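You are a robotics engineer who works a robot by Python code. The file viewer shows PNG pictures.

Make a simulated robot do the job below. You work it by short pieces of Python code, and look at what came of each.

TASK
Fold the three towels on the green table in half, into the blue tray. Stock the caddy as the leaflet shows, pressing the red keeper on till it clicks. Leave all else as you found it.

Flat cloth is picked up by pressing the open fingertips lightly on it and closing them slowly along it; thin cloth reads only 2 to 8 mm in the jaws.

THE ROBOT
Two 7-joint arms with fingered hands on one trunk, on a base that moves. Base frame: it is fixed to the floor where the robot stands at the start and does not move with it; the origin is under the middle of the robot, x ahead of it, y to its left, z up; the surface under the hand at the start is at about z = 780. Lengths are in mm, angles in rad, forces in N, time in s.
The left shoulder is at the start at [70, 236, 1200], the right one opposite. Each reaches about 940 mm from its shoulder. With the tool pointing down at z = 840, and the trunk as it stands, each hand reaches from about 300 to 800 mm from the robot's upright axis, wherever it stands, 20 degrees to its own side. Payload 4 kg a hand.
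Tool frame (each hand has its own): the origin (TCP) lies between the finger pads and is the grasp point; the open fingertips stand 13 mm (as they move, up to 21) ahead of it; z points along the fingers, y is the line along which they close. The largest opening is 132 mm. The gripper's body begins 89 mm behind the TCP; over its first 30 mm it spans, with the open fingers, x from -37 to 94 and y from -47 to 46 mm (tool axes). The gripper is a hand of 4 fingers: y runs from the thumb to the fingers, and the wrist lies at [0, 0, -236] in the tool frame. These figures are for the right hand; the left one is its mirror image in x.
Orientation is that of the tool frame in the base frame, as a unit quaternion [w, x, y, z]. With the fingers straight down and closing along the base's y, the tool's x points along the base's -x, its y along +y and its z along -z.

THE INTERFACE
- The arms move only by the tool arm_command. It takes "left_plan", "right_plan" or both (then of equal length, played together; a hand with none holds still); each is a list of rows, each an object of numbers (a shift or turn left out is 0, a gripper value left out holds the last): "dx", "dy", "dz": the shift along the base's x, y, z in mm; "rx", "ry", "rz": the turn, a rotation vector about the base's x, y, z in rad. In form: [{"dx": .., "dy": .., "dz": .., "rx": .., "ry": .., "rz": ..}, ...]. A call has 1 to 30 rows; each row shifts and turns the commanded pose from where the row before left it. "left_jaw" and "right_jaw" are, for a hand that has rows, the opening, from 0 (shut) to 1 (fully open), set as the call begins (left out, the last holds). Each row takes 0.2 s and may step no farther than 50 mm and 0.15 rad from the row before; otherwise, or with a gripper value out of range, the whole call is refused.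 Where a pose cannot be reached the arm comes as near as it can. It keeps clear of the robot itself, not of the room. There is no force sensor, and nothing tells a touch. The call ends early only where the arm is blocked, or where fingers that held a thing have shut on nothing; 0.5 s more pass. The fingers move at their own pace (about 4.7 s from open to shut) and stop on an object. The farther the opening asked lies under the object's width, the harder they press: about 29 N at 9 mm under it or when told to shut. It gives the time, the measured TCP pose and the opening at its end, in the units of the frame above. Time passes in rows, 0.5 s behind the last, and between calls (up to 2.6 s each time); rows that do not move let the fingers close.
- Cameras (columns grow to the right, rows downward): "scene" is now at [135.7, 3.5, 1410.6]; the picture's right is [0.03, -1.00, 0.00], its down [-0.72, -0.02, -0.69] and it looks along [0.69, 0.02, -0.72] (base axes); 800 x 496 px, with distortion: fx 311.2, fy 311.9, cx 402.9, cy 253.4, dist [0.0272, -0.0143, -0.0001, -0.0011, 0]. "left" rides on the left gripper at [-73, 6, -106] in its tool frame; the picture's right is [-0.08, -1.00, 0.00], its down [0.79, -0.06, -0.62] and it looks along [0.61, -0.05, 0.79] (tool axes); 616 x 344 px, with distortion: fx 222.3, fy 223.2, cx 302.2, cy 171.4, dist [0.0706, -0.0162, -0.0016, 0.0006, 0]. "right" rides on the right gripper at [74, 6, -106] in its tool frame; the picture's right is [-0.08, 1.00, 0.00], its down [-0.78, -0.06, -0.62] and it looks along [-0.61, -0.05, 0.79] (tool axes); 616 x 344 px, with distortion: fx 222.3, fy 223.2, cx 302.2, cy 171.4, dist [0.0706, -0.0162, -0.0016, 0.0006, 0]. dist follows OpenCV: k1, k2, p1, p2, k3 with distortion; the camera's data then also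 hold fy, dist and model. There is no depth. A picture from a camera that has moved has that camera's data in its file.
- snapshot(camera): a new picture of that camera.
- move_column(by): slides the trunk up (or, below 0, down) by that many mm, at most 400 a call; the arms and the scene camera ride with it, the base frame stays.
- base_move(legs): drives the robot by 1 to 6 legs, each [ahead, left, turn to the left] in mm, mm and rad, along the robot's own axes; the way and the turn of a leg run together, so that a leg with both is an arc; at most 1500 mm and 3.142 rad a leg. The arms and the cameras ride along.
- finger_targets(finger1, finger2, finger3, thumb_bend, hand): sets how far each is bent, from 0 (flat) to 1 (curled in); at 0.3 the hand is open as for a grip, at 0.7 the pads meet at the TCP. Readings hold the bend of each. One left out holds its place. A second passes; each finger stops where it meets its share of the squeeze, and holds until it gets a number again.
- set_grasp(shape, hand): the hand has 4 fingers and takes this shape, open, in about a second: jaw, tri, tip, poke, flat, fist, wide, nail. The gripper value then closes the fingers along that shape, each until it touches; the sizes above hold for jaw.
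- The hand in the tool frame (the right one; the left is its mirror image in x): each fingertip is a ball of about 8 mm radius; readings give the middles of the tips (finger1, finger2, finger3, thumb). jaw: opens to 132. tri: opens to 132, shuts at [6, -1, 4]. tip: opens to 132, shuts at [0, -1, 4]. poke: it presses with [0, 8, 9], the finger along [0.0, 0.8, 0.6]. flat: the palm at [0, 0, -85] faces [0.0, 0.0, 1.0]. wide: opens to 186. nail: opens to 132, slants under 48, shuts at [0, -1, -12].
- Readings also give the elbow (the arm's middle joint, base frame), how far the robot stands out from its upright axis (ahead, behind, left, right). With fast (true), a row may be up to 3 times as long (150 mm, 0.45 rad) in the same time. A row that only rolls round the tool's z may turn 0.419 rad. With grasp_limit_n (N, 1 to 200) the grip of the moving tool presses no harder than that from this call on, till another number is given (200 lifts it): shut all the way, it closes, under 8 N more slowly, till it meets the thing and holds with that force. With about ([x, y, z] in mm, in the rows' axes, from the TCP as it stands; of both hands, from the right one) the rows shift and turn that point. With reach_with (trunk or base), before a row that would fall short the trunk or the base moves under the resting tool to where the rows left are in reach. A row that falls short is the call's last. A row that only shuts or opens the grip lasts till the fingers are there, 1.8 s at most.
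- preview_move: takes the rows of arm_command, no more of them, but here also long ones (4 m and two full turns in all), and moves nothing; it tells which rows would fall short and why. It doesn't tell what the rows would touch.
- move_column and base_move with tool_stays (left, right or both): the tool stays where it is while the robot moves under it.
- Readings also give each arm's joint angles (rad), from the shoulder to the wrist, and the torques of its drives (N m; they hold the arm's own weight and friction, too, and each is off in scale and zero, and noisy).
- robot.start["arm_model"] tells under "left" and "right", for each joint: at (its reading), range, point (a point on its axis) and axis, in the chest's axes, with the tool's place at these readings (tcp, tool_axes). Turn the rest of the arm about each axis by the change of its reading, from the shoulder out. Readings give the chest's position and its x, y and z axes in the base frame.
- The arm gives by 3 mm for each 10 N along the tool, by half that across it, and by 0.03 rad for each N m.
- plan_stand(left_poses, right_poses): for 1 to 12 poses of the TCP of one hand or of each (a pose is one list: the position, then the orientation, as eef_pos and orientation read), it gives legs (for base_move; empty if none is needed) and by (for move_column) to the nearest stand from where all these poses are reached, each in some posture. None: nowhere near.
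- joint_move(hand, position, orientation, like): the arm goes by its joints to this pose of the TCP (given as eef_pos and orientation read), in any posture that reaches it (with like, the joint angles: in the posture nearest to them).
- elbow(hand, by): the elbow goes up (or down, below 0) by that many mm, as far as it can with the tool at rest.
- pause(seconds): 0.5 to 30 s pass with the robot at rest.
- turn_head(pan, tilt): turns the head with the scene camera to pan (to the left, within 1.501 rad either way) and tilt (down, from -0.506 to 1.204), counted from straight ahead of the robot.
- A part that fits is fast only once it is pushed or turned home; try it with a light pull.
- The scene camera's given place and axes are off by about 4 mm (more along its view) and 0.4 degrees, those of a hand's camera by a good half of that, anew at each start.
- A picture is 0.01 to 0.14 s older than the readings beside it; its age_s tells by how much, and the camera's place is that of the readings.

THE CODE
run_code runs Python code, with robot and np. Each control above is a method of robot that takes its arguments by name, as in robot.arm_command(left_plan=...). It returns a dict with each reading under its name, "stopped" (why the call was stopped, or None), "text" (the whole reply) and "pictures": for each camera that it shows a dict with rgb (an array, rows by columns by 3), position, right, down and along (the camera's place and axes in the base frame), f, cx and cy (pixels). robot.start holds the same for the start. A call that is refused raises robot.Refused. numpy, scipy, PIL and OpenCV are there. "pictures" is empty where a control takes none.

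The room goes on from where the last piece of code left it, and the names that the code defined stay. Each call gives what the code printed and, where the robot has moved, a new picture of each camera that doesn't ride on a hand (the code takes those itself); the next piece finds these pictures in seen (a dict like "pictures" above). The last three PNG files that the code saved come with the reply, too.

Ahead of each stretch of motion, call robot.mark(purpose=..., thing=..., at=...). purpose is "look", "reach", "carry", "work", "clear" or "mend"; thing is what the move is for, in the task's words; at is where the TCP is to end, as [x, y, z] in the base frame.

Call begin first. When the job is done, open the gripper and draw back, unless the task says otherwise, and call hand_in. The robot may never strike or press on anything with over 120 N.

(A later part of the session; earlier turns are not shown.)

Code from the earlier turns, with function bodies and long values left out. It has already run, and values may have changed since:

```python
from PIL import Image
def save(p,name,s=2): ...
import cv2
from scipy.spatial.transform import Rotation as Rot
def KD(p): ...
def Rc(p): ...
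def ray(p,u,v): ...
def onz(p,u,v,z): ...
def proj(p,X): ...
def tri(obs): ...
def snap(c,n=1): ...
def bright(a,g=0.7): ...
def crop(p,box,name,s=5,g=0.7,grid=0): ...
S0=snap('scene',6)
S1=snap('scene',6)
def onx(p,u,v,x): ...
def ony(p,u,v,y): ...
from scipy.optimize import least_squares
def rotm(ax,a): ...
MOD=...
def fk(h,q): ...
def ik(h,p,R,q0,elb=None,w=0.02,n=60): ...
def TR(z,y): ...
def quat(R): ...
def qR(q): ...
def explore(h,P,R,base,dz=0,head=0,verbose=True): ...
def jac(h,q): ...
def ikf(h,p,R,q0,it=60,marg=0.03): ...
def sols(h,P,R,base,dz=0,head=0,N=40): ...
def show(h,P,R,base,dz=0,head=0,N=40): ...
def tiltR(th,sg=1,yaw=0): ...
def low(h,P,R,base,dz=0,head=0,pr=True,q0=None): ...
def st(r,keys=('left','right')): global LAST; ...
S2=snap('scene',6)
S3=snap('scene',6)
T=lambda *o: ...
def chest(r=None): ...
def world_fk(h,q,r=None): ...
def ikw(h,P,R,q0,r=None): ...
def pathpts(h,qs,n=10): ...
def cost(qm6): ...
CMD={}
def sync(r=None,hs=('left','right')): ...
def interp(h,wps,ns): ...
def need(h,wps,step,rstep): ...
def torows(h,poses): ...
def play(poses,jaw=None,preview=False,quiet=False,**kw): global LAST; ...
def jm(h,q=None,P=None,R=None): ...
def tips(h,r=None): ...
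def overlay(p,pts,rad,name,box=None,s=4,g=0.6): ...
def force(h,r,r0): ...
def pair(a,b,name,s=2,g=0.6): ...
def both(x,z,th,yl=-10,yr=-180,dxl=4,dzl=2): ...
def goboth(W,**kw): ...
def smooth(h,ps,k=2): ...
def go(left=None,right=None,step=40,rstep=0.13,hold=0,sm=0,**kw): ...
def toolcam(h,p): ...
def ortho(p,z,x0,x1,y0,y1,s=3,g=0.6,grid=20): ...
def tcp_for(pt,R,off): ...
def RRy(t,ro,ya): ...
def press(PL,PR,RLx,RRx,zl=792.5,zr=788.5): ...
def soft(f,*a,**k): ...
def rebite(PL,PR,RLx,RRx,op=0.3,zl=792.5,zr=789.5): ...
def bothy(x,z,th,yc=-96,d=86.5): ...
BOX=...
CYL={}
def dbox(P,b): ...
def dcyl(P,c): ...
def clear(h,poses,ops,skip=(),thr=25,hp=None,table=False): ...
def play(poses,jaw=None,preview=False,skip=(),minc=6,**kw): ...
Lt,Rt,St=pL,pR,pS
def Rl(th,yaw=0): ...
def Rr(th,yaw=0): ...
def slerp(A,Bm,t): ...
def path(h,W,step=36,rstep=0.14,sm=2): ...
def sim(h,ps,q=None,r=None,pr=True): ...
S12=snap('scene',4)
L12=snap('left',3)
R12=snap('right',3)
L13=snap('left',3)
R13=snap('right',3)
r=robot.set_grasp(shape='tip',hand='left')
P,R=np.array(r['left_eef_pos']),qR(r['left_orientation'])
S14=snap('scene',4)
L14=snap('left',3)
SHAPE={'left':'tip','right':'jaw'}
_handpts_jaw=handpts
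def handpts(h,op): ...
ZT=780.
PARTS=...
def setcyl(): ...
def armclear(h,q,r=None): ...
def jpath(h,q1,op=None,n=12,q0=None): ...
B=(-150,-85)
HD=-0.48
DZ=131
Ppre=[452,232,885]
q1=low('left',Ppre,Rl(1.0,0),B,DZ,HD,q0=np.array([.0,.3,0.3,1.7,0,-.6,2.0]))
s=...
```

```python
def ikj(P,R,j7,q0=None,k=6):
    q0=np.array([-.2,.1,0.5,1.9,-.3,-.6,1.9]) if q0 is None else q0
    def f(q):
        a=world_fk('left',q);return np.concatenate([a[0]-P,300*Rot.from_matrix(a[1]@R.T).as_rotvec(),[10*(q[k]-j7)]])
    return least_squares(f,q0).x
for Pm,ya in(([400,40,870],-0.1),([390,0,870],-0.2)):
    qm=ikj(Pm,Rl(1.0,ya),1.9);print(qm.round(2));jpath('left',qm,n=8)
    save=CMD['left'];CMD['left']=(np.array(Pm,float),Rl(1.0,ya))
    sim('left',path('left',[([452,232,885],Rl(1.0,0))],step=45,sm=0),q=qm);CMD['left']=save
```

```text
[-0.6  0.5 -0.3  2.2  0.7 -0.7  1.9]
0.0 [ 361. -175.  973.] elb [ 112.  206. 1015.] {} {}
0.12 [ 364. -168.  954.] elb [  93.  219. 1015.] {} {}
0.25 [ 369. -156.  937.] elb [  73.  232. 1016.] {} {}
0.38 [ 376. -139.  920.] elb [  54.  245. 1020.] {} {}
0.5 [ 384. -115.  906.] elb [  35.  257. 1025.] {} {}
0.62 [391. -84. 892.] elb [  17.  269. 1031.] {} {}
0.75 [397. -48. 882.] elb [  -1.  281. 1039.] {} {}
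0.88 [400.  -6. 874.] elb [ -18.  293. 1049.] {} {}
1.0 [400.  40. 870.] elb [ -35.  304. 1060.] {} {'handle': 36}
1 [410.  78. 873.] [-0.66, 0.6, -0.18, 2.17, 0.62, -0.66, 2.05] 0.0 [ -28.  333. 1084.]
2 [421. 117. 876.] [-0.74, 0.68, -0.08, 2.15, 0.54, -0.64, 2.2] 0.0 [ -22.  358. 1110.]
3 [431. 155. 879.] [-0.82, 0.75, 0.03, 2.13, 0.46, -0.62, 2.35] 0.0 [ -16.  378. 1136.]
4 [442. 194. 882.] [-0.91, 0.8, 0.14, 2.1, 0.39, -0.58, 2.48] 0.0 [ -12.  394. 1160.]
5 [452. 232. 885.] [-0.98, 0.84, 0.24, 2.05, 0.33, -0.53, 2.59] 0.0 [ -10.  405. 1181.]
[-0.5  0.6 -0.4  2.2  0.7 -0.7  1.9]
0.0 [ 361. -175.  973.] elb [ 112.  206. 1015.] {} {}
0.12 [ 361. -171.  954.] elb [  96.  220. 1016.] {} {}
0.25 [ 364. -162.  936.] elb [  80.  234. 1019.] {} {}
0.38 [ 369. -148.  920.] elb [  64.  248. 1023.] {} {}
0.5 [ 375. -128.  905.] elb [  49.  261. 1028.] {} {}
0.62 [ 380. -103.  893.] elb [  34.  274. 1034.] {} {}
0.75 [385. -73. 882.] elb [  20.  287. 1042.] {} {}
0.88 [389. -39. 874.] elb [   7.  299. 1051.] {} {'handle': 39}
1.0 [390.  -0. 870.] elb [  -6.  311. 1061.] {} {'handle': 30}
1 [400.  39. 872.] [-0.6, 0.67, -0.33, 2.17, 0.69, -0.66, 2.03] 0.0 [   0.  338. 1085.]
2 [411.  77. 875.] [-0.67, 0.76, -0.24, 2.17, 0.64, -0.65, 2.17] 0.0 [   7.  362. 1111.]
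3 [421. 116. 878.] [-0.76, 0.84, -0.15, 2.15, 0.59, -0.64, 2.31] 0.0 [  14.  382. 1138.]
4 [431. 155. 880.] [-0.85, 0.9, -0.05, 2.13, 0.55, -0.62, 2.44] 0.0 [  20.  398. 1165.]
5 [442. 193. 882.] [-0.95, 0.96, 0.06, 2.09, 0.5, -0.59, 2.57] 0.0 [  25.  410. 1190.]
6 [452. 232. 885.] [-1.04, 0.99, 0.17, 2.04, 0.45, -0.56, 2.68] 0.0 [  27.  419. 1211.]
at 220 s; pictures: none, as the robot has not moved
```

```python
RG=MOD['left']['rng']
def line(A,Bp,step=40,rstep=0.13):
    (p,R),(P,RR)=A,Bp;p=np.array(p,float);P=np.array(P,float);rv=Rot.from_matrix(RR@R.T).as_rotvec()
    n=max(1,int(np.ceil(max(np.linalg.norm(P-p)/step,np.linalg.norm(rv)/rstep))))
    return [(p+(P-p)*i/n,Rot.from_rotvec(rv*i/n).as_matrix()@R) for i in range(1,n+1)]
def simline(q,A,Bp):
    worst=9;em=0
    for P,R in line(A,Bp):
        q,e=ikw('left',P,R,q);em=max(em,e);worst=min(worst,np.minimum(q-RG[:,0],RG[:,1]-q).min())
    return q,worst,em
def rep(n,q,w,e):
    c,C=chest();el=world_fk('left',q)[2][3]
    print('  %-11s'%n,np.round(q,2).tolist(),'mg %.2f e %.0f'%(w,e),'elb',el.round(),'rel',(C.T@(el-c)).round(),armclear('left',q))
A=([452,232,885],Rl(1.0,0))
keys=[('saline',[536,236,840],1.0,0),('iod',[553,402,830],1.0,0),('cup',[520,485,815],0.65,0.5),('keeper',[470,455,795],0.6,0.5),('blue',[480,40,792],0.6,0.9),('sal put',[574,-32,845],1.0,0.2),('tube put',[574,-166,850],1.0,0.45),('post',[574,-243,860],0.6,0.5),('v1 put',[512,-87,820],0.65,0.6),('jar put',[512,-211,820],0.65,0.5)]
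for j7 in(1.7,1.9,2.1,2.25):
    q0=ikj(A[0],A[1],j7);print('j7',j7);rep('start',q0,0,0)
    for n,P,th,ya in keys: rep(n,*simline(q0,A,(P,Rl(th,ya))))
```

```text
j7 1.7
  start       [-0.07, -0.28, 1.26, 2.02, -0.87, -0.7, 1.7] mg 0.00 e 0 elb [-22.  38. 989.] rel [  54.  167. -341.] {}
  saline      [0.07, -0.15, 1.17, 1.71, -0.64, -0.67, 1.47] mg 0.16 e 0 elb [ 42.  54. 985.] rel [ 104.  211. -345.] {}
  iod         [0.02, 0.27, 1.3, 1.26, -0.84, -0.51, 1.58] mg 0.21 e 0 elb [  90.  194. 1005.] rel [  82.  358. -325.] {}
  cup         [0.08, 0.31, 1.2, 1.32, -0.32, -0.97, 1.67] mg 0.19 e 0 elb [ 115.  195. 1012.] rel [ 103.  370. -319.] {}
  keeper      [0.01, 0.18, 1.23, 1.47, -0.36, -1.03, 1.7] mg 0.17 e 0 elb [ 76. 167. 995.] rel [  82.  327. -335.] {}
  blue        [0.34, -0.37, 0.41, 1.45, 1.29, -0.56, 1.25] mg 0.03 e 0 elb [  88.  -72. 1031.] rel [ 203.  120. -299.] {}
  sal put     [0.13, -0.37, 0.35, 1.59, 0.55, -0.41, 1.16] mg 0.03 e 0 elb [  31.  -45. 1010.] rel [ 140.  119. -320.] {}
  tube put    [0.49, -0.37, 0.01, 0.95, 1.14, -0.23, 1.51] mg 0.03 e 0 elb [ 122. -103. 1060.] rel [ 247.  109. -270.] {'shelf2': 38}
  post        [0.87, -0.37, 0.05, 0.53, 1.21, -0.67, 1.63] mg 0.03 e 0 elb [ 201. -143. 1147.] rel [ 335.  110. -183.] {'shelf': 20, 'shelf2': -42}
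  v1 put      [0.37, -0.37, 0.13, 1.31, 1.29, -0.59, 1.26] mg 0.03 e 0 elb [  95.  -85. 1040.] rel [ 214.  112. -291.] {}
  jar put     [0.54, -0.37, -0.13, 0.92, 1.31, -0.67, 1.54] mg 0.03 e 0 elb [ 132. -112. 1071.] rel [ 260.  105. -259.] {'shelf2': 14}
j7 1.9
  start       [-0.36, -0.11, 0.94, 2.04, -0.61, -0.6, 1.9] mg 0.00 e 0 elb [-80. 128. 999.] rel [ -38.  221. -332.] {}
  saline      [-0.18, 0.02, 0.86, 1.72, -0.47, -0.56, 1.75] mg 0.33 e 0 elb [ -2. 138. 986.] rel [  27.  265. -344.] {}
  iod         [-0.19, 0.38, 1.03, 1.29, -0.69, -0.32, 1.86] mg 0.37 e 0 elb [  51.  248. 1021.] rel [  23.  388. -310.] {'post': 34}
  cup         [-0.09, 0.42, 1.04, 1.3, -0.46, -0.89, 2.05] mg 0.35 e 0 elb [  86.  245. 1025.] rel [  55.  401. -305.] {}
  keeper      [-0.17, 0.3, 1.07, 1.45, -0.51, -0.95, 2.09] mg 0.33 e 0 elb [  44.  223. 1009.] rel [  28.  362. -321.] {}
  blue        [0.34, -0.37, 0.41, 1.45, 1.29, -0.56, 1.25] mg 0.03 e 0 elb [  88.  -72. 1031.] rel [ 203.  120. -299.] {}
  sal put     [0.13, -0.37, 0.35, 1.59, 0.55, -0.41, 1.16] mg 0.03 e 0 elb [  31.  -45. 1010.] rel [ 140.  119. -320.] {}
  tube put    [0.49, -0.37, 0.01, 0.95, 1.14, -0.23, 1.51] mg 0.03 e 0 elb [ 122. -103. 1060.] rel [ 247.  109. -270.] {'shelf2': 38}
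  post        [0.87, -0.37, 0.05, 0.53, 1.21, -0.67, 1.63] mg 0.03 e 0 elb [ 201. -143. 1147.] rel [ 335.  110. -183.] {'shelf': 20, 'shelf2': -42}
  v1 put      [0.37, -0.37, 0.13, 1.31, 1.29, -0.59, 1.26] mg 0.03 e 0 elb [  95.  -85. 1040.] rel [ 214.  112. -291.] {}
  jar put     [0.54, -0.37, -0.13, 0.92, 1.31, -0.67, 1.54] mg 0.03 e 0 elb [ 132. -112. 1071.] rel [ 260.  105. -259.] {'shelf2': 14}
j7 2.1
  start       [-0.59, 0.12, 0.68, 2.05, -0.34, -0.53, 2.1] mg 0.00 e 0 elb [-103.  226. 1034.] rel [-104.  297. -297.] {}
  saline      [-0.36, 0.24, 0.61, 1.73, -0.28, -0.49, 2.02] mg 0.56 e 0 elb [ -18.  224. 1011.] rel [ -28.  335. -320.] {}
  iod         [-0.38, 0.52, 0.79, 1.32, -0.5, -0.18, 2.13] mg 0.56 e 0 elb [  30.  302. 1053.] rel [ -21.  426. -277.] {'post': 19, 'handle': 26}
  cup         [-0.26, 0.56, 0.87, 1.29, -0.54, -0.78, 2.41] mg 0.53 e 0 elb [  68.  298. 1054.] rel [  14.  440. -276.] {'post': 26, 'handle': 41}
  keeper      [-0.35, 0.45, 0.89, 1.45, -0.58, -0.83, 2.45] mg 0.52 e 0 elb [  24.  285. 1041.] rel [ -19.  407. -290.] {'post': 26, 'handle': 36}
  blue        [0.28, -0.23, 0.19, 1.42, 1.41, -0.73, 1.35] mg 0.05 e 0 elb [  96.  -30. 1013.] rel [ 191.  161. -317.] {}
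  sal put     [0.08, -0.17, 0.1, 1.57, 0.7, -0.51, 1.36] mg 0.23 e 0 elb [ 45.  15. 992.] rel [ 125.  179. -339.] {}
  tube put    [0.49, -0.37, 0.01, 0.95, 1.14, -0.23, 1.51] mg 0.03 e 0 elb [ 122. -103. 1060.] rel [ 247.  109. -270.] {'shelf2': 38}
  post        [0.87, -0.37, 0.03, 0.53, 1.21, -0.68, 1.64] mg 0.03 e 0 elb [ 201. -142. 1146.] rel [ 335.  111. -184.] {'shelf': 20, 'shelf2': -42}
  v1 put      [0.36, -0.32, 0.04, 1.3, 1.33, -0.65, 1.3] mg 0.08 e 0 elb [ 101.  -71. 1034.] rel [ 214.  127. -297.] {}
  jar put     [0.54, -0.37, -0.13, 0.92, 1.31, -0.67, 1.54] mg 0.03 e 0 elb [ 132. -112. 1071.] rel [ 260.  105. -259.] {'shelf2': 14}
j7 2.25
  start       [-0.73, 0.33, 0.53, 2.05, -0.14, -0.51, 2.25] mg 0.00 e 0 elb [ -96.  295. 1072.] rel [-129.  361. -259.] {}
  saline      [-0.48, 0.43, 0.44, 1.74, -0.13, -0.46, 2.22] mg 0.50 e 0 elb [ -11.  285. 1042.] rel [ -50.  391. -288.] {}
  iod         [-0.51, 0.65, 0.61, 1.34, -0.34, -0.11, 2.35] mg 0.44 e 0 elb [  28.  340. 1086.] rel [ -41.  458. -244.] {'post': 6, 'door': 43, 'handle': 7}
  cup         [-0.39, 0.69, 0.73, 1.29, -0.55, -0.68, 2.67] mg 0.33 e 0 elb [  63.  337. 1087.] rel [  -8.  472. -244.] {'post': 6, 'handle': 21}
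  keeper      [-0.49, 0.59, 0.75, 1.45, -0.58, -0.73, 2.71] mg 0.29 e 0 elb [  20.  329. 1076.] rel [ -43.  445. -255.] {'post': 10, 'handle': 11}
  blue        [0.28, -0.21, 0.16, 1.41, 1.43, -0.75, 1.36] mg 0.03 e 0 elb [  98.  -25. 1012.] rel [ 190.  167. -318.] {}
  sal put     [0.07, 0.02, -0.12, 1.55, 0.81, -0.62, 1.55] mg 0.42 e 0 elb [ 69.  70. 987.] rel [ 121.  238. -344.] {}
  tube put    [0.49, -0.32, -0.11, 0.93, 1.19, -0.32, 1.58] mg 0.08 e 0 elb [ 130.  -91. 1055.] rel [ 249.  123. -275.] {'shelf2': 45}
  post        [0.82, -0.29, -0.25, 0.57, 1.18, -0.93, 1.8] mg 0.08 e 0 elb [ 205. -124. 1129.] rel [ 330.  128. -201.] {'shelf': 25, 'shelf2': -41}
  v1 put      [0.36, -0.16, -0.2, 1.27, 1.44, -0.86, 1.42] mg 0.03 e 0 elb [ 124.  -32. 1022.] rel [ 216.  173. -308.] {}
  jar put     [0.54, -0.34, -0.19, 0.91, 1.32, -0.72, 1.58] mg 0.06 e 0 elb [ 136. -107. 1069.] rel [ 261.  112. -261.] {'shelf2': 14}
at 220 s; pictures: none, as the robot has not moved
```

```python
crop(St,(480,155,560,250),'c1.png',9,grid=10)
crop(S14,(540,145,620,250),'c2.png',9,grid=10)
crop(L14,(230,15,380,250),'c3.png',5,grid=20)
```

```text
at 220 s; pictures: c1.png, c2.png, c3.png
```

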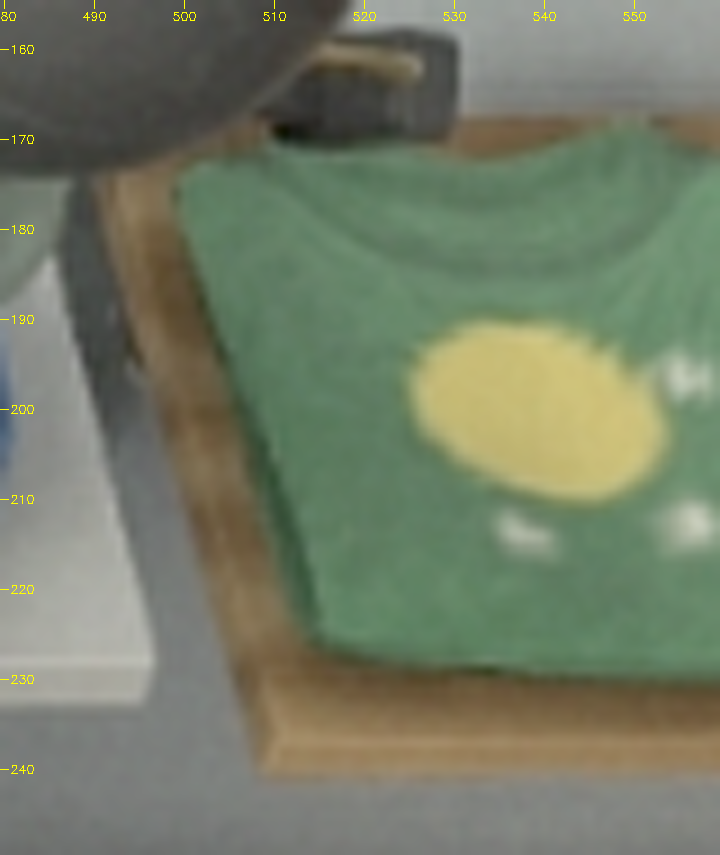

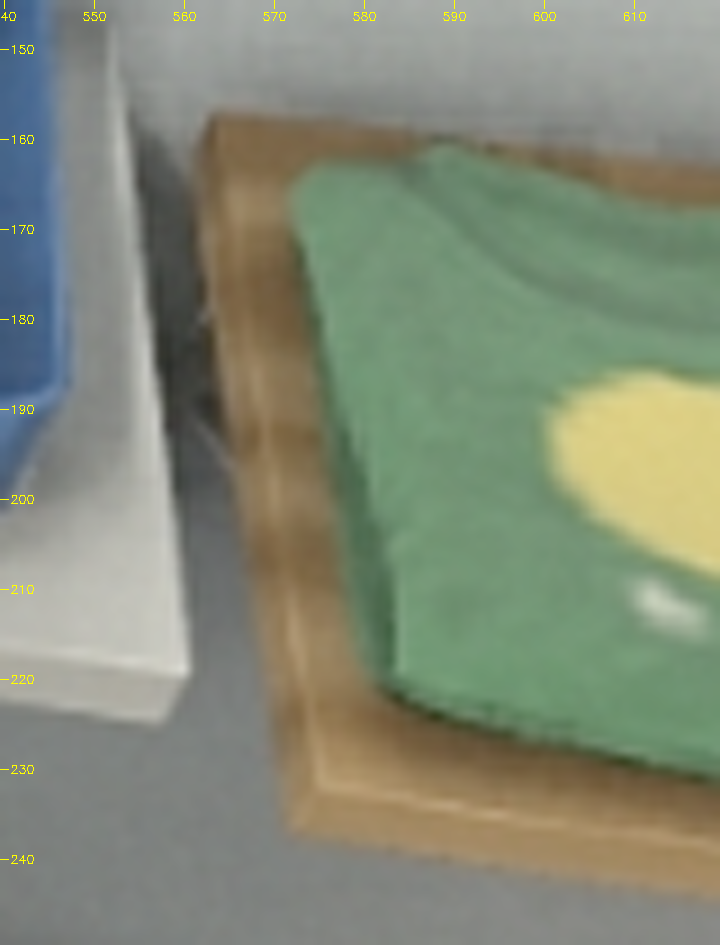

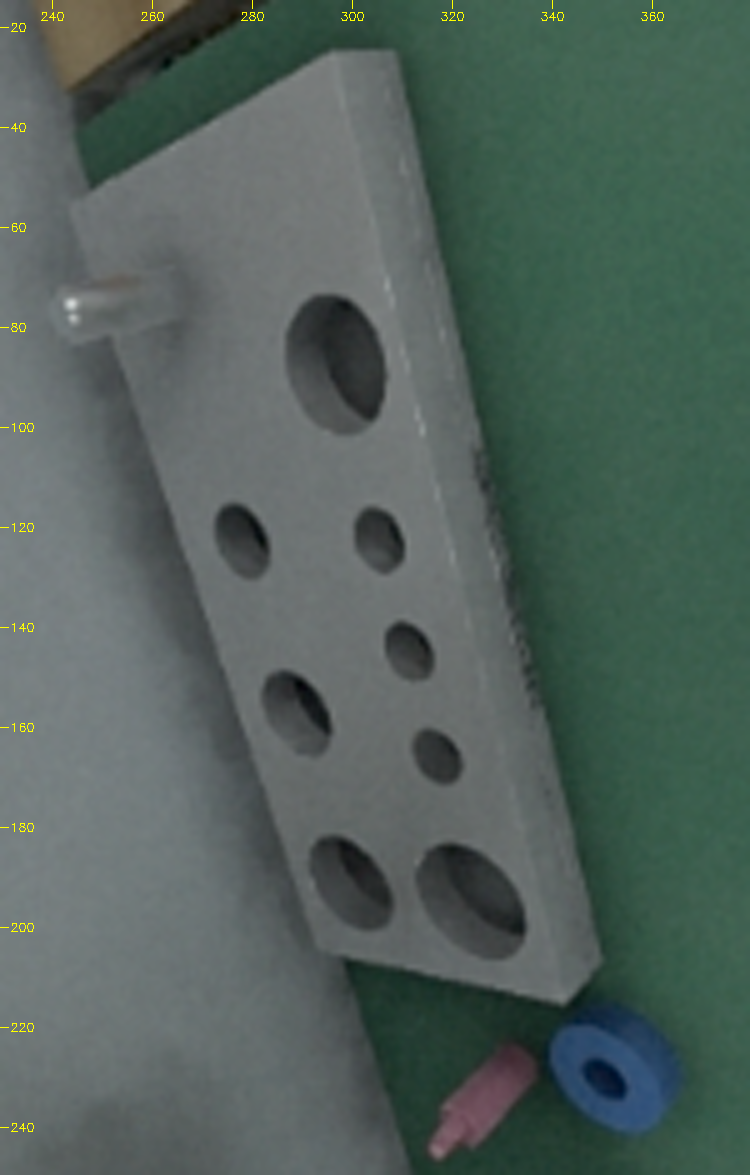

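```python
print('white top corner',T((St,496.5,228.3),(S14,560.3,219.4)),'bottom',T((St,495.2,232.6),(S14,557.3,224.5)))
print('wood top corner',T((St,510.2,236.3),(S14,575,232)),'bottom',T((St,508.2,240.3),(S14,571.5,236.8)))
print('wood back corner at wall',onx(S14,563,157.5,628),onx(S12,490.5,167.7,628))
for x in(400,415,430):print(onx(S14,571.5,236.8,x),onx(S14,557.3,224.5,x))
# caddy from left camera
print('bottom corners',onz(L14,309,24.7,780),onz(L14,350,207,780))
for z in(800,803,806):print(z,'top corners',onz(L14,296,24.7,z),onz(L14,342.5,215.3,z),onz(L14,243.7,55,z),onz(L14,292.7,204.5,z))
pb=onz(L14,262.5,73.7,804);print('post base',pb)
for z in(840,845,850,855):print(z,onz(L14,242.5,77.7,z))
```

```text
white top corner ([412.3, -277.7, 1137.5], [[0.1, 0.0], [-0.1, -0.0]]) bottom ([412.8, -278.0, 1124.0], [[-0.0, -0.0], [0.0, -0.0]])
wood top corner ([411.7, -312.0, 1113.4], [[0.2, 0.0], [-0.2, -0.1]]) bottom ([414.0, -312.4, 1097.9], [[0.2, 0.0], [-0.2, -0.1]])
wood back corner at wall [ 628.  -306.6 1122.1] [ 628.  -306.3 1124.3]
[ 400.  -305.8 1111.6] [ 400.  -272.6 1135.9]
[ 415.  -313.3 1096.8] [ 415.  -278.9 1121.9]
[ 430.  -320.8 1082. ] [ 430.  -285.2 1107.9]
bottom corners [ 481.5 -281.2  780. ] [485.1  -1.1 780. ]
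800 top corners [ 486.  -283.4  800. ] [489.5   4.  800. ] [ 608.3 -285.   800. ] [614.7   3.2 800. ]
803 top corners [ 483.5 -282.5  803. ] [487.    1.4 803. ] [ 604.4 -284.2  803. ] [610.7   0.7 803. ]
806 top corners [ 481.  -281.7  806. ] [484.4  -1.1 806. ] [ 600.4 -283.3  806. ] [606.7  -1.8 806. ]
post base [ 572.7 -248.6  804. ]
840 [ 576.6 -249.3  840. ]
845 [ 569.6 -248.4  845. ]
850 [ 562.6 -247.6  850. ]
855 [ 555.5 -246.7  855. ]
at 220 s; pictures: none, as the robot has not moved
```

```python
crop(L13,(0,0,130,230),'c1.png',5,g=0.6,grid=20)
crop(R13,(0,230,180,344),'c2.png',6,g=0.6,grid=20)
for u,v in((50,112),(52,135),(33,121),(18,28),(10,5)): print((u,v),onx(L13,u,v,631))
for y in(-200,-220,-240): print(ony(L13,33,121,y),ony(L13,0,121,y))
print('wall',onz(L14,245,43,780),onz(L14,325,298,780))
Image.fromarray(np.vstack([np.hstack([bright(p['rgb'],0.6) for p in ps]) for ps in((S0,S1),(S2,S3))])).save('s.png')
```

```text
(50, 112) [ 631.  -258.5 1042.8]
(52, 135) [ 631. -237. 1052.]
(33, 121) [ 631.  -253.3 1057.5]
(18, 28) [ 631.  -334.3 1027. ]
(10, 5) [ 631.  -353.3 1022.7]
[ 155.8 -200.  1055.2] [ 169.7 -200.  1049.9]
[ 334.  -220.  1056.1] [ 326.7 -220.  1058.9]
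[ 512.2 -240.  1056.9] [ 483.6 -240.  1067.9]
wall [ 620.3 -304.8  780. ] [638.8 309.8 780. ]
at 220 s; pictures: c1.png, c2.png, s.png
```

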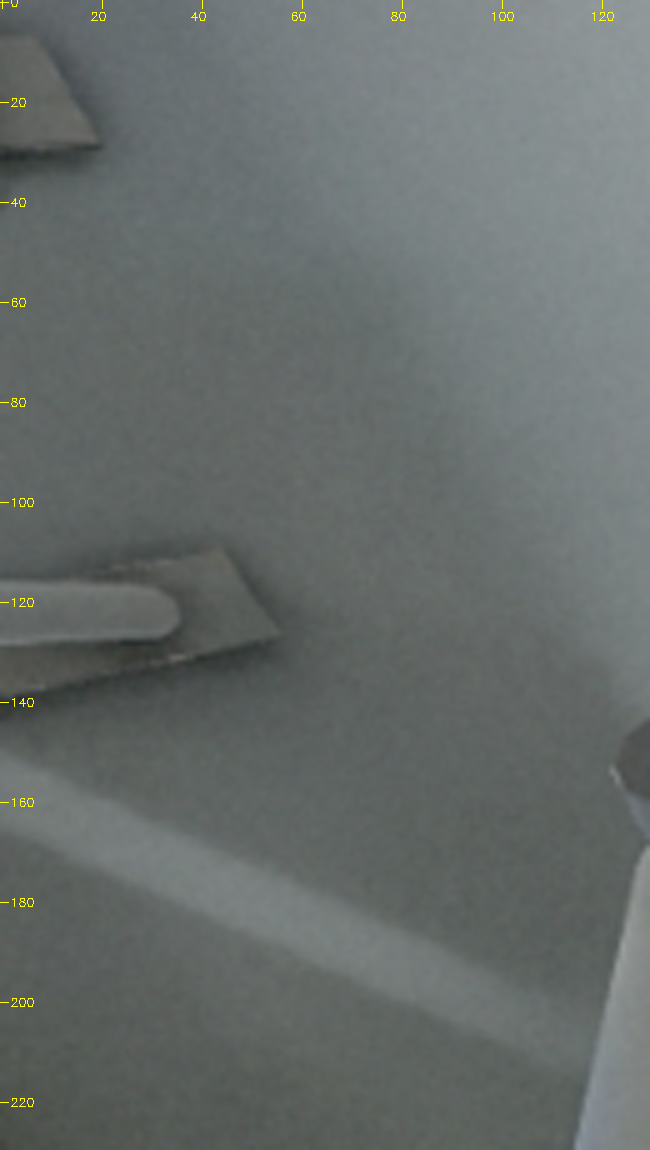

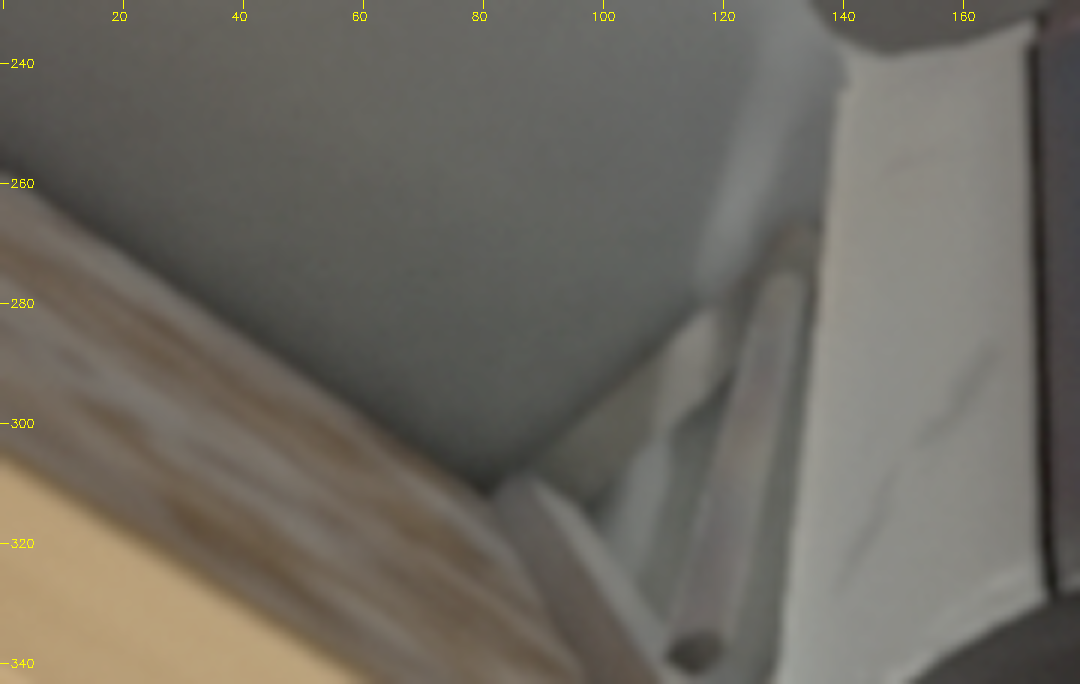

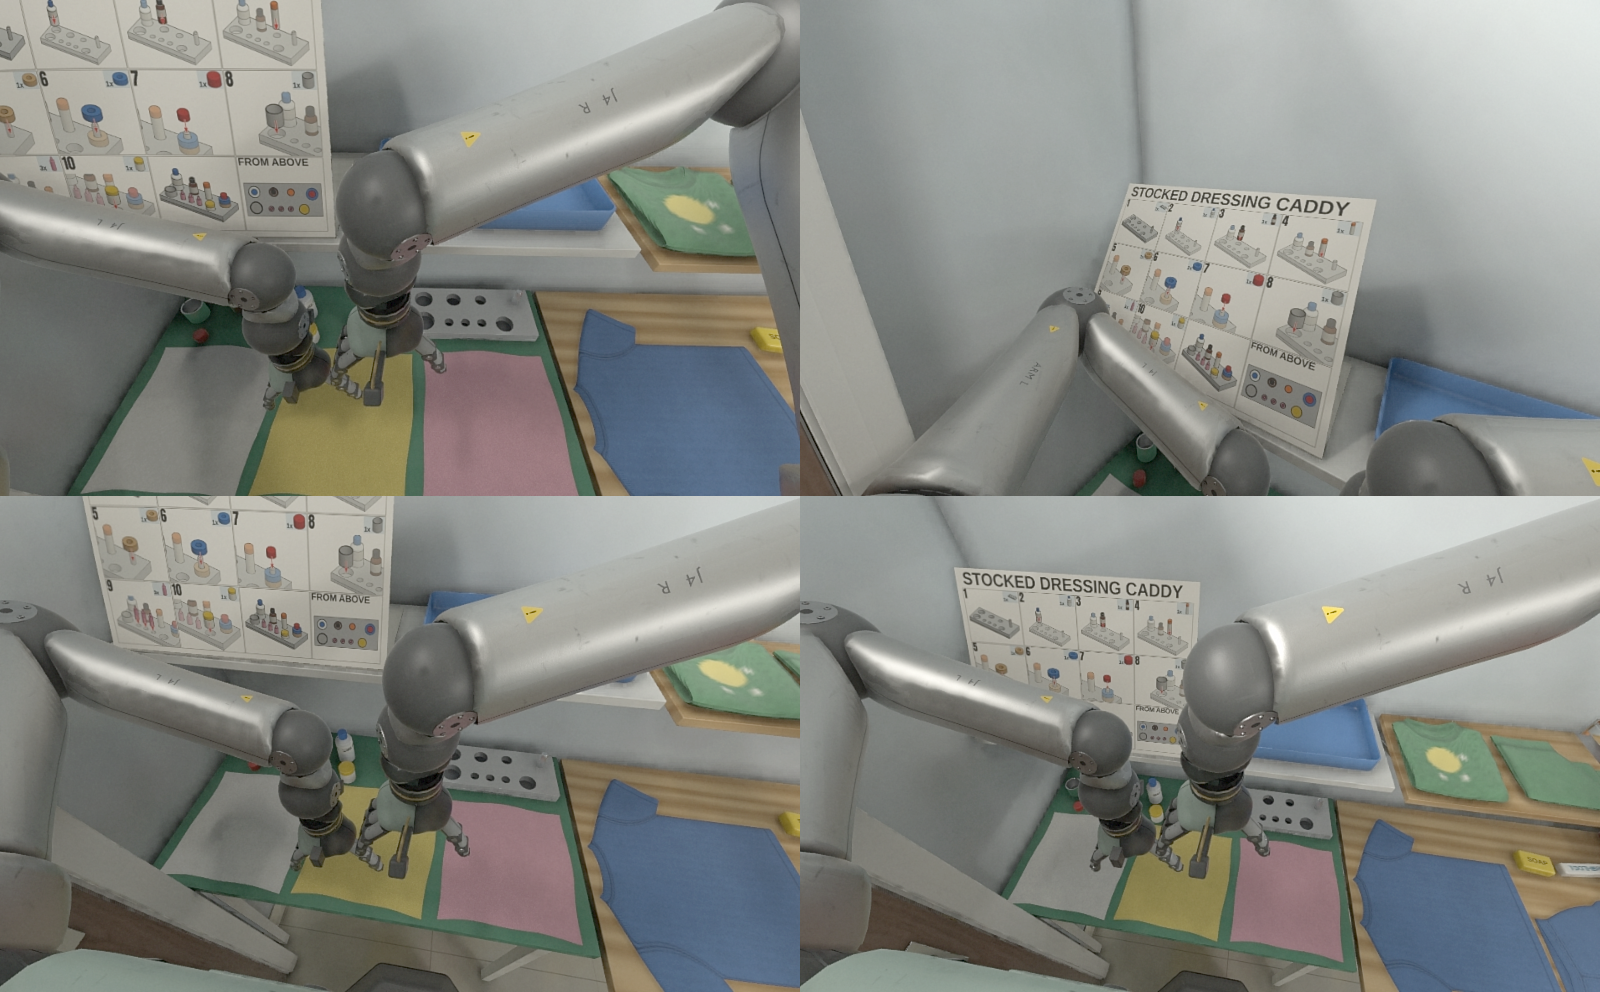

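```python
BOX['shelf2']=([408,-900,1096],[640,-304,1140])
for i in range(5):
    x1=630-36*i;z=1050+12.5*i
    BOX['br%d'%i]=([x1-36,-262,z],[x1,-238,1122]);BOX['bw%d'%i]=([x1-36,-358,z-24],[x1,-332,1100])
BOX['caddy']=([482,-284,770],[608,2,805])
HOLES={'saline':(574,-36),'iodine':(574,-107),'tube':(574,-170),'post':(573,-248),'cup':(514,-36),'v1':(512,-91),'v2':(512,-128),'v3':(512,-165),'jar':(512,-215)}
def Rlr(th,yaw=0,roll=0): return Rot.from_euler('z',yaw).as_matrix()@Rot.from_euler('x',roll).as_matrix()@Rl(th,0)
def mincl(P,R,ops,skip):
    c=clear('left',[(np.array(P,float),R)],ops,skip,thr=30)
    if not c:return '30'
    k=min(c,key=lambda n:c[n][0]);return '%s:%.0f'%(k[:4],c[k][0])
P0=dict(PARTS)
seq=[('saline',62,'saline',37),('iodine',46,'iodine',30),('tube',62,'tube',22),('tan',13,'post',44),('blue',13,'post',44),('keeper',15,'post',25),('cup',38,'cup',42),('vC',38,'v1',16),('vB',38,'v2',16),('vA',38,'v3',16),('jar',36,'jar',35)]
zb={'tan':805,'blue':821,'keeper':837}
yaws=(-0.6,-0.4,-0.2,0,0.2,0.35,0.5,0.7,0.9)
print(yaws)
for n,hz,hole,d in seq:
    th=1.0 if n in('saline','iodine','tube') else 0.75
    x,y=PARTS[n][:2];sk=(n,n+'n')
    setcyl();print('%-7s pick'%n,[mincl([x,y,780+hz],Rlr(th,ya,0.04),[d,d+16],sk) for ya in yaws])
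    x,y=HOLES[hole];z0=zb.get(n,786)
    print('        put ',[mincl([x,y,z0+hz],Rlr(th,ya,0.04),[d,d+10],sk) for ya in yaws])
    if hole=='post':print('        high',[mincl([x,y,849+hz],Rlr(th,ya,0.04),[d],sk) for ya in yaws])
    PARTS[n]=(x,y,PARTS[n][2],PARTS[n][3],z0)
PARTS=dict(P0);setcyl()
```

```text
(-0.6, -0.4, -0.2, 0, 0.2, 0.35, 0.5, 0.7, 0.9)
saline  pick ['tube:-1', 'tube:5', 'tube:8', 'tube:21', 'tan:28', 'tan:27', 'tan:27', 'tan:28', 'vBn:25']
        put  ['back:-8', 'back:3', 'vCn:2', 'vCn:-5', 'vCn:-0', 'vCn:14', 'back:25', 'back:20', 'back:16']
iodine  pick ['left:1', 'cup:-3', 'cup:-8', 'cup:-13', 'cup:-16', 'cup:-8', 'tube:-2', 'tube:-10', 'tube:-18']
        put  ['sali:-14', 'sali:-10', 'sali:-11', 'sali:-4', 'sali:2', 'cadd:8', 'cadd:8', 'cadd:8', 'cadd:8']
tube    pick ['back:-8', 'back:1', 'vAn:5', 'vAn:3', 'vAn:4', 'vAn:6', 'vAn:9', 'vAn:14', 'back:18']
        put  ['back:-8', 'iodi:-3', 'iodi:3', 'iodi:8', 'iodi:13', 'iodi:16', 'iodi:18', 'iodi:21', 'back:22']
tan     pick ['jar:29', 'jar:25', 'jar:19', 'jar:10', 'jar:-0', 'jar:-5', 'jar:-5', 'jar:1', 'jar:8']
        put  ['tube:-13', 'tube:-5', 'tube:-11', 'tube:-13', 'tube:-1', 'cadd:-0', 'cadd:-0', 'cadd:-0', 'cadd:-0']
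        high ['back:-8', 'tube:-3', 'tube:3', 'tube:14', 'tube:16', 'bw4:12', 'bw4:2', 'bw4:-0', 'bw3:-6']
blue    pick ['vB:-5', 'vBn:-5', 'vBn:-9', 'cadd:-8', 'cadd:-10', 'cadd:-10', 'cadd:-10', 'cadd:-10', 'cadd:-9']
        put  ['tube:-13', 'tube:-5', 'tube:-0', 'tube:-5', 'tube:0', 'tan:4', 'tan:4', 'tan:4', 'tan:4']
        high ['back:-8', 'tube:-3', 'tube:3', 'tube:14', 'tube:16', 'bw4:12', 'bw4:2', 'bw4:-0', 'bw3:-6']
keeper  pick ['left:-29', 'left:-8', 'left:-8', 'left:-8', 'left:-8', 'left:-6', 'left:-1', 'left:8', 'left:21']
        put  ['tube:-9', 'tube:-5', 'blue:2', 'blue:2', 'blue:2', 'blue:2', 'blue:2', 'blue:2', 'blue:2']
        high ['back:-8', 'tube:-2', 'tube:3', 'tube:14', 'blue:14', 'bw4:10', 'bw4:0', 'bw4:-2', 'bw3:-7']
cup     pick ['left:-42', 'left:-30', 'left:-11', 'left:-10', 'left:-10', 'left:-10', 'left:-10', 'left:-9', 'left:-8']
        put  ['vC:-11', 'vC:0', 'vCn:6', 'cadd:6', 'cadd:6', 'cadd:6', 'cadd:6', 'cadd:6', 'cadd:6']
vC      pick ['back:10', 'vBn:8', 'vBn:2', 'vBn:-4', 'vBn:-3', 'vB:0', 'vB:5', 'vBn:9', 'sali:9']
        put  ['sali:-8', 'cup:-6', 'cup:-7', 'cup:-5', 'cup:-1', 'cup:3', 'cup:6', 'cadd:6', 'cadd:6']
vB      pick ['jar:5', 'jar:-6', 'jar:-13', 'jar:-16', 'jar:3', 'jar:16', 'jar:17', 'jar:27', '30']
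        put  ['cup:-10', 'cup:-14', 'cup:-17', 'vC:-6', 'vC:-4', 'vC:-0', 'vC:2', 'vC:6', 'cadd:6']
vA      pick ['back:-6', 'back:10', 'back:28', '30', '30', '30', '30', '30', '30']
        put  ['vBn:-7', 'vBn:-10', 'vBn:-10', 'vB:-6', 'vB:-4', 'vB:-0', 'vB:2', 'vB:6', 'cadd:6']
jar     pick ['30', '30', '30', '30', '30', '30', '30', '30', '30']
        put  ['vBn:-10', 'vAn:-11', 'vAn:-9', 'vA:-5', 'vA:1', 'cadd:4', 'cadd:4', 'cadd:4', 'cadd:4']
at 220 s; pictures: none, as the robot has not moved
```

```python
keys=[('saline',[536,236,842],1.0,0.2),('iod',[553,402,850],1.0,0.3),('cup',[520,485,818],0.75,1.15),('keeper',[470,455,795],0.75,0.85),('blue',[480,40,792],0.75,1.3),('sal put',[574,-36,848],1.0,0.4),('iod put',[574,-107,832],1.0,0.35),('tube put',[574,-170,850],1.0,0.2),('post',[573,-248,862],0.75,0.25),('v1 put',[512,-91,824],0.6,0.6),('jar put',[512,-215,822],0.6,0.35)]
A=([452,222,885],Rl(1.0,0.2))
for j7 in(2.2,2.4,2.55):
    q0=ikj(A[0],A[1],j7);print('j7',j7);rep('start',q0,0,0)
    for n,P,th,ya in keys: rep(n,*simline(q0,A,(P,Rl(th,ya))))
```

```text
j7 2.2
  start       [-0.71, 0.43, 0.26, 2.09, 0.33, -0.7, 2.2] mg 0.00 e 0 elb [ -70.  311. 1075.] rel [-114.  388. -256.] {'handle': 35}
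  saline      [-0.46, 0.51, 0.23, 1.77, 0.21, -0.63, 2.28] mg 0.52 e 0 elb [   6.  296. 1049.] rel [ -40.  410. -282.] {'handle': 42}
  iod         [-0.54, 0.65, 0.49, 1.53, -0.04, -0.46, 2.53] mg 0.45 e 0 elb [  20.  341. 1088.] rel [ -48.  456. -243.] {'post': 38, 'handle': 13}
  cup         [-0.11, 0.56, 0.48, 1.26, 0.34, -1.12, 2.45] mg 0.48 e 0 elb [ 109.  268. 1044.] rel [  65.  432. -287.] {}
  keeper      [-0.41, 0.47, 0.59, 1.52, 0.03, -0.94, 2.56] mg 0.44 e 0 elb [  15.  289. 1044.] rel [ -29.  407. -287.] {}
  blue        [0.6, -0.37, 0.58, 1.03, 1.43, -0.22, 1.65] mg 0.03 e 0 elb [ 155. -100. 1073.] rel [ 275.  126. -257.] {}
  sal put     [0.21, 0.03, -0.29, 1.39, 1.13, -0.66, 1.61] mg 0.33 e 0 elb [112.  48. 998.] rel [ 169.  238. -333.] {}
  iod put     [0.3, -0.07, -0.32, 1.2, 1.11, -0.57, 1.66] mg 0.33 e 0 elb [ 120.    1. 1010.] rel [ 197.  200. -321.] {}
  tube put    [0.32, -0.1, -0.38, 1.22, 1.05, -0.59, 1.61] mg 0.30 e 0 elb [ 120.  -11. 1013.] rel [ 203.  190. -317.] {}
  post        [0.59, -0.22, -0.38, 0.92, 1.13, -0.85, 1.62] mg 0.18 e 0 elb [ 169.  -84. 1069.] rel [ 280.  148. -261.] {'shelf': 40, 'shelf2': 17, 'br3': 45, 'bw3': 41, 'br4': 31, 'bw4': 23}
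  v1 put      [0.39, -0.22, -0.1, 1.27, 1.44, -0.84, 1.33] mg 0.03 e 0 elb [ 123.  -49. 1029.] rel [ 224.  157. -301.] {}
  jar put     [0.48, -0.22, -0.37, 1.06, 1.28, -0.97, 1.55] mg 0.11 e 0 elb [ 141.  -68. 1046.] rel [ 248.  149. -284.] {}
j7 2.4
  start       [-0.79, 0.72, 0.09, 2.08, 0.53, -0.75, 2.4] mg 0.00 e 0 elb [ -16.  372. 1127.] rel [ -94.  467. -204.] {'door': 30, 'handle': 36}
  saline      [-0.52, 0.75, 0.04, 1.77, 0.33, -0.67, 2.53] mg 0.45 e 0 elb [  44.  348. 1096.] rel [ -30.  473. -234.] {'handle': 19}
  iod         [-0.67, 0.87, 0.31, 1.53, 0.09, -0.46, 2.81] mg 0.19 e 0 elb [  46.  384. 1143.] rel [ -45.  506. -188.] {'post': 5, 'door': 18, 'handle': 40}
  cup         [-0.18, 0.66, 0.42, 1.28, 0.11, -1.15, 2.78] mg 0.22 e 0 elb [ 104.  299. 1064.] rel [  46.  457. -267.] {}
  keeper      [-0.52, 0.63, 0.47, 1.52, -0.08, -0.94, 2.9] mg 0.10 e 0 elb [  22.  335. 1081.] rel [ -43.  452. -249.] {'post': 44, 'handle': 15}
  blue        [0.6, -0.37, 0.58, 1.03, 1.43, -0.22, 1.65] mg 0.03 e 0 elb [ 155. -100. 1073.] rel [ 275.  126. -257.] {}
  sal put     [0.25, 0.19, -0.51, 1.37, 1.21, -0.82, 1.76] mg 0.25 e 0 elb [ 143.   84. 1005.] rel [ 180.  284. -325.] {}
  iod put     [0.34, 0.06, -0.54, 1.18, 1.17, -0.74, 1.81] mg 0.29 e 0 elb [ 147.   30. 1012.] rel [ 208.  238. -318.] {}
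  tube put    [0.36, 0.03, -0.58, 1.2, 1.1, -0.74, 1.77] mg 0.34 e 0 elb [ 148.   16. 1016.] rel [ 216.  227. -314.] {}
  post        [0.61, -0.11, -0.59, 0.94, 1.09, -1.03, 1.8] mg 0.18 e 0 elb [ 187.  -59. 1065.] rel [ 285.  178. -265.] {'shelf': 40, 'shelf2': 17, 'br3': 45, 'bw3': 41, 'br4': 31, 'bw4': 23}
  v1 put      [0.39, -0.22, -0.1, 1.27, 1.44, -0.84, 1.33] mg 0.03 e 0 elb [ 123.  -49. 1029.] rel [ 224.  157. -301.] {}
  jar put     [0.5, -0.09, -0.59, 1.07, 1.25, -1.16, 1.73] mg 0.04 e 0 elb [ 165.  -38. 1042.] rel [ 255.  186. -288.] {}
j7 2.55
  start       [-0.82, 0.94, -0.04, 2.07, 0.67, -0.8, 2.55] mg 0.00 e 0 elb [  36.  399. 1168.] rel [ -61.  515. -163.] {'post': 32, 'door': 3}
  saline      [-0.52, 0.93, -0.11, 1.76, 0.4, -0.71, 2.71] mg 0.29 e 0 elb [  78.  372. 1132.] rel [ -11.  510. -199.] {'post': 15, 'door': 30, 'handle': 44}
  iod         [-0.73, 1.0, 0.2, 1.53, 0.17, -0.48, 2.97] mg 0.03 e 0 elb [  68.  400. 1175.] rel [ -33.  530. -156.] {'post': -10, 'door': 2}
  cup         [-0.22, 0.72, 0.39, 1.28, -0.03, -1.15, 2.97] mg 0.03 e 0 elb [ 106.  315. 1077.] rel [  40.  472. -253.] {}
  keeper      [-0.54, 0.67, 0.45, 1.52, -0.1, -0.94, 2.97] mg 0.03 e 0 elb [  26.  344. 1090.] rel [ -44.  461. -241.] {'post': 38, 'handle': 13}
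  blue        [0.6, -0.37, 0.58, 1.03, 1.43, -0.22, 1.65] mg 0.03 e 0 elb [ 155. -100. 1073.] rel [ 275.  126. -257.] {}
  sal put     [0.29, 0.27, -0.64, 1.36, 1.24, -0.93, 1.86] mg 0.22 e 0 elb [ 163.  102. 1013.] rel [ 189.  310. -317.] {}
  iod put     [0.37, 0.13, -0.67, 1.17, 1.19, -0.84, 1.9] mg 0.25 e 0 elb [ 164.   45. 1017.] rel [ 216.  259. -313.] {}
  tube put    [0.4, 0.09, -0.7, 1.2, 1.11, -0.84, 1.86] mg 0.31 e 0 elb [ 166.   31. 1020.] rel [ 224.  247. -310.] {}
  post        [0.62, -0.05, -0.7, 0.97, 1.04, -1.12, 1.92] mg 0.17 e 0 elb [ 199.  -44. 1064.] rel [ 288.  197. -266.] {'shelf': 40, 'shelf2': 17, 'br3': 45, 'bw3': 41, 'br4': 31, 'bw4': 23}
  v1 put      [0.52, 0.33, -0.95, 1.31, 1.33, -1.6, 2.1] mg 0.03 e 0 elb [ 223.   85. 1048.] rel [ 250.  322. -282.] {}
  jar put     [0.52, -0.01, -0.72, 1.1, 1.19, -1.27, 1.88] mg 0.03 e 0 elb [ 179.  -19. 1041.] rel [ 259.  209. -289.] {}
at 220 s; pictures: none, as the robot has not moved
```

```python
for Pm,ya,j7 in(([440,215,880],0.2,2.15),([415,170,870],0.2,2.05)):
    qm=ikj(Pm,Rl(1.0,ya),j7);print(qm.round(2));jpath('left',qm,n=10)
```

```text
[-0.7  0.4  0.2  2.1  0.4 -0.7  2.1]
0.0 [ 361. -175.  973.] elb [ 112.  206. 1015.] {} {}
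0.1 [ 374. -159.  958.] elb [  92.  216. 1014.] {} {}
0.2 [ 388. -138.  943.] elb [  72.  226. 1014.] {} {}
0.3 [ 402. -111.  928.] elb [  53.  236. 1015.] {} {}
0.4 [415. -78. 914.] elb [  33.  246. 1019.] {} {}
0.5 [427. -41. 901.] elb [  13.  256. 1024.] {} {}
0.6 [436.   3. 890.] elb [  -7.  266. 1030.] {} {}
0.7 [443.  51. 881.] elb [ -26.  276. 1039.] {} {}
0.8 [446. 103. 876.] elb [ -45.  285. 1048.] {} {}
0.9 [445. 158. 876.] elb [ -63.  294. 1060.] {} {}
1.0 [440. 215. 880.] elb [ -81.  303. 1073.] {} {'handle': 41}
[-0.7  0.5 -0.   2.1  0.7 -0.7  2. ]
0.0 [ 361. -175.  973.] elb [ 112.  206. 1015.] {} {}
0.1 [ 368. -161.  956.] elb [  94.  218. 1015.] {} {}
0.2 [ 377. -144.  939.] elb [  75.  230. 1016.] {} {}
0.3 [ 387. -121.  923.] elb [  57.  241. 1019.] {} {}
0.4 [396. -93. 908.] elb [  39.  253. 1023.] {} {}
0.5 [405. -59. 894.] elb [  22.  264. 1028.] {} {}
0.6 [413. -21. 883.] elb [   5.  276. 1035.] {} {}
0.7 [418.  22. 874.] elb [ -12.  286. 1044.] {} {}
0.8 [420.  69. 868.] elb [ -28.  297. 1054.] {} {'handle': 42}
0.9 [419. 118. 867.] elb [ -44.  307. 1065.] {} {'handle': 35}
1.0 [415. 170. 870.] elb [ -58.  317. 1077.] {} {'handle': 30}
at 220 s; pictures: none, as the robot has not moved
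```

```python
Pm=[440,215,880];Rm=Rl(1.0,0.2);qm=ikj(Pm,Rm,2.15)
robot.mark(purpose='reach',thing='saline bottle',at=[536,236,842])
r=jm('left',qm,Pm,Rm)
LA=snap('left',6)
def big(p,name,s=2.5,g=0.6): Image.fromarray(cv2.resize(bright(p['rgb'],g),None,fx=s,fy=s,interpolation=cv2.INTER_CUBIC)).save(name)
big(LA,'h.png')
```

```text
stopped None t 222.6 base [-152.0, -83.5, -0.48] chest [-147.3, -84.9, 1330.4] out [520.0, 290.0, 630.0, 480.0]
  left [439.9, 214.7, 880.1] [0.477, -0.085, 0.873, 0.047] open 131.0 elb [-90.2, 290.9, 1066.1] 
     q [-0.716, 0.346, 0.274, 2.115, 0.333, -0.675, 2.117] tq [-3.98, 6.2, 1.03, 6.98, 0.9, 0.9, 0.03]
at 223 s; pictures: scene, h.png
```

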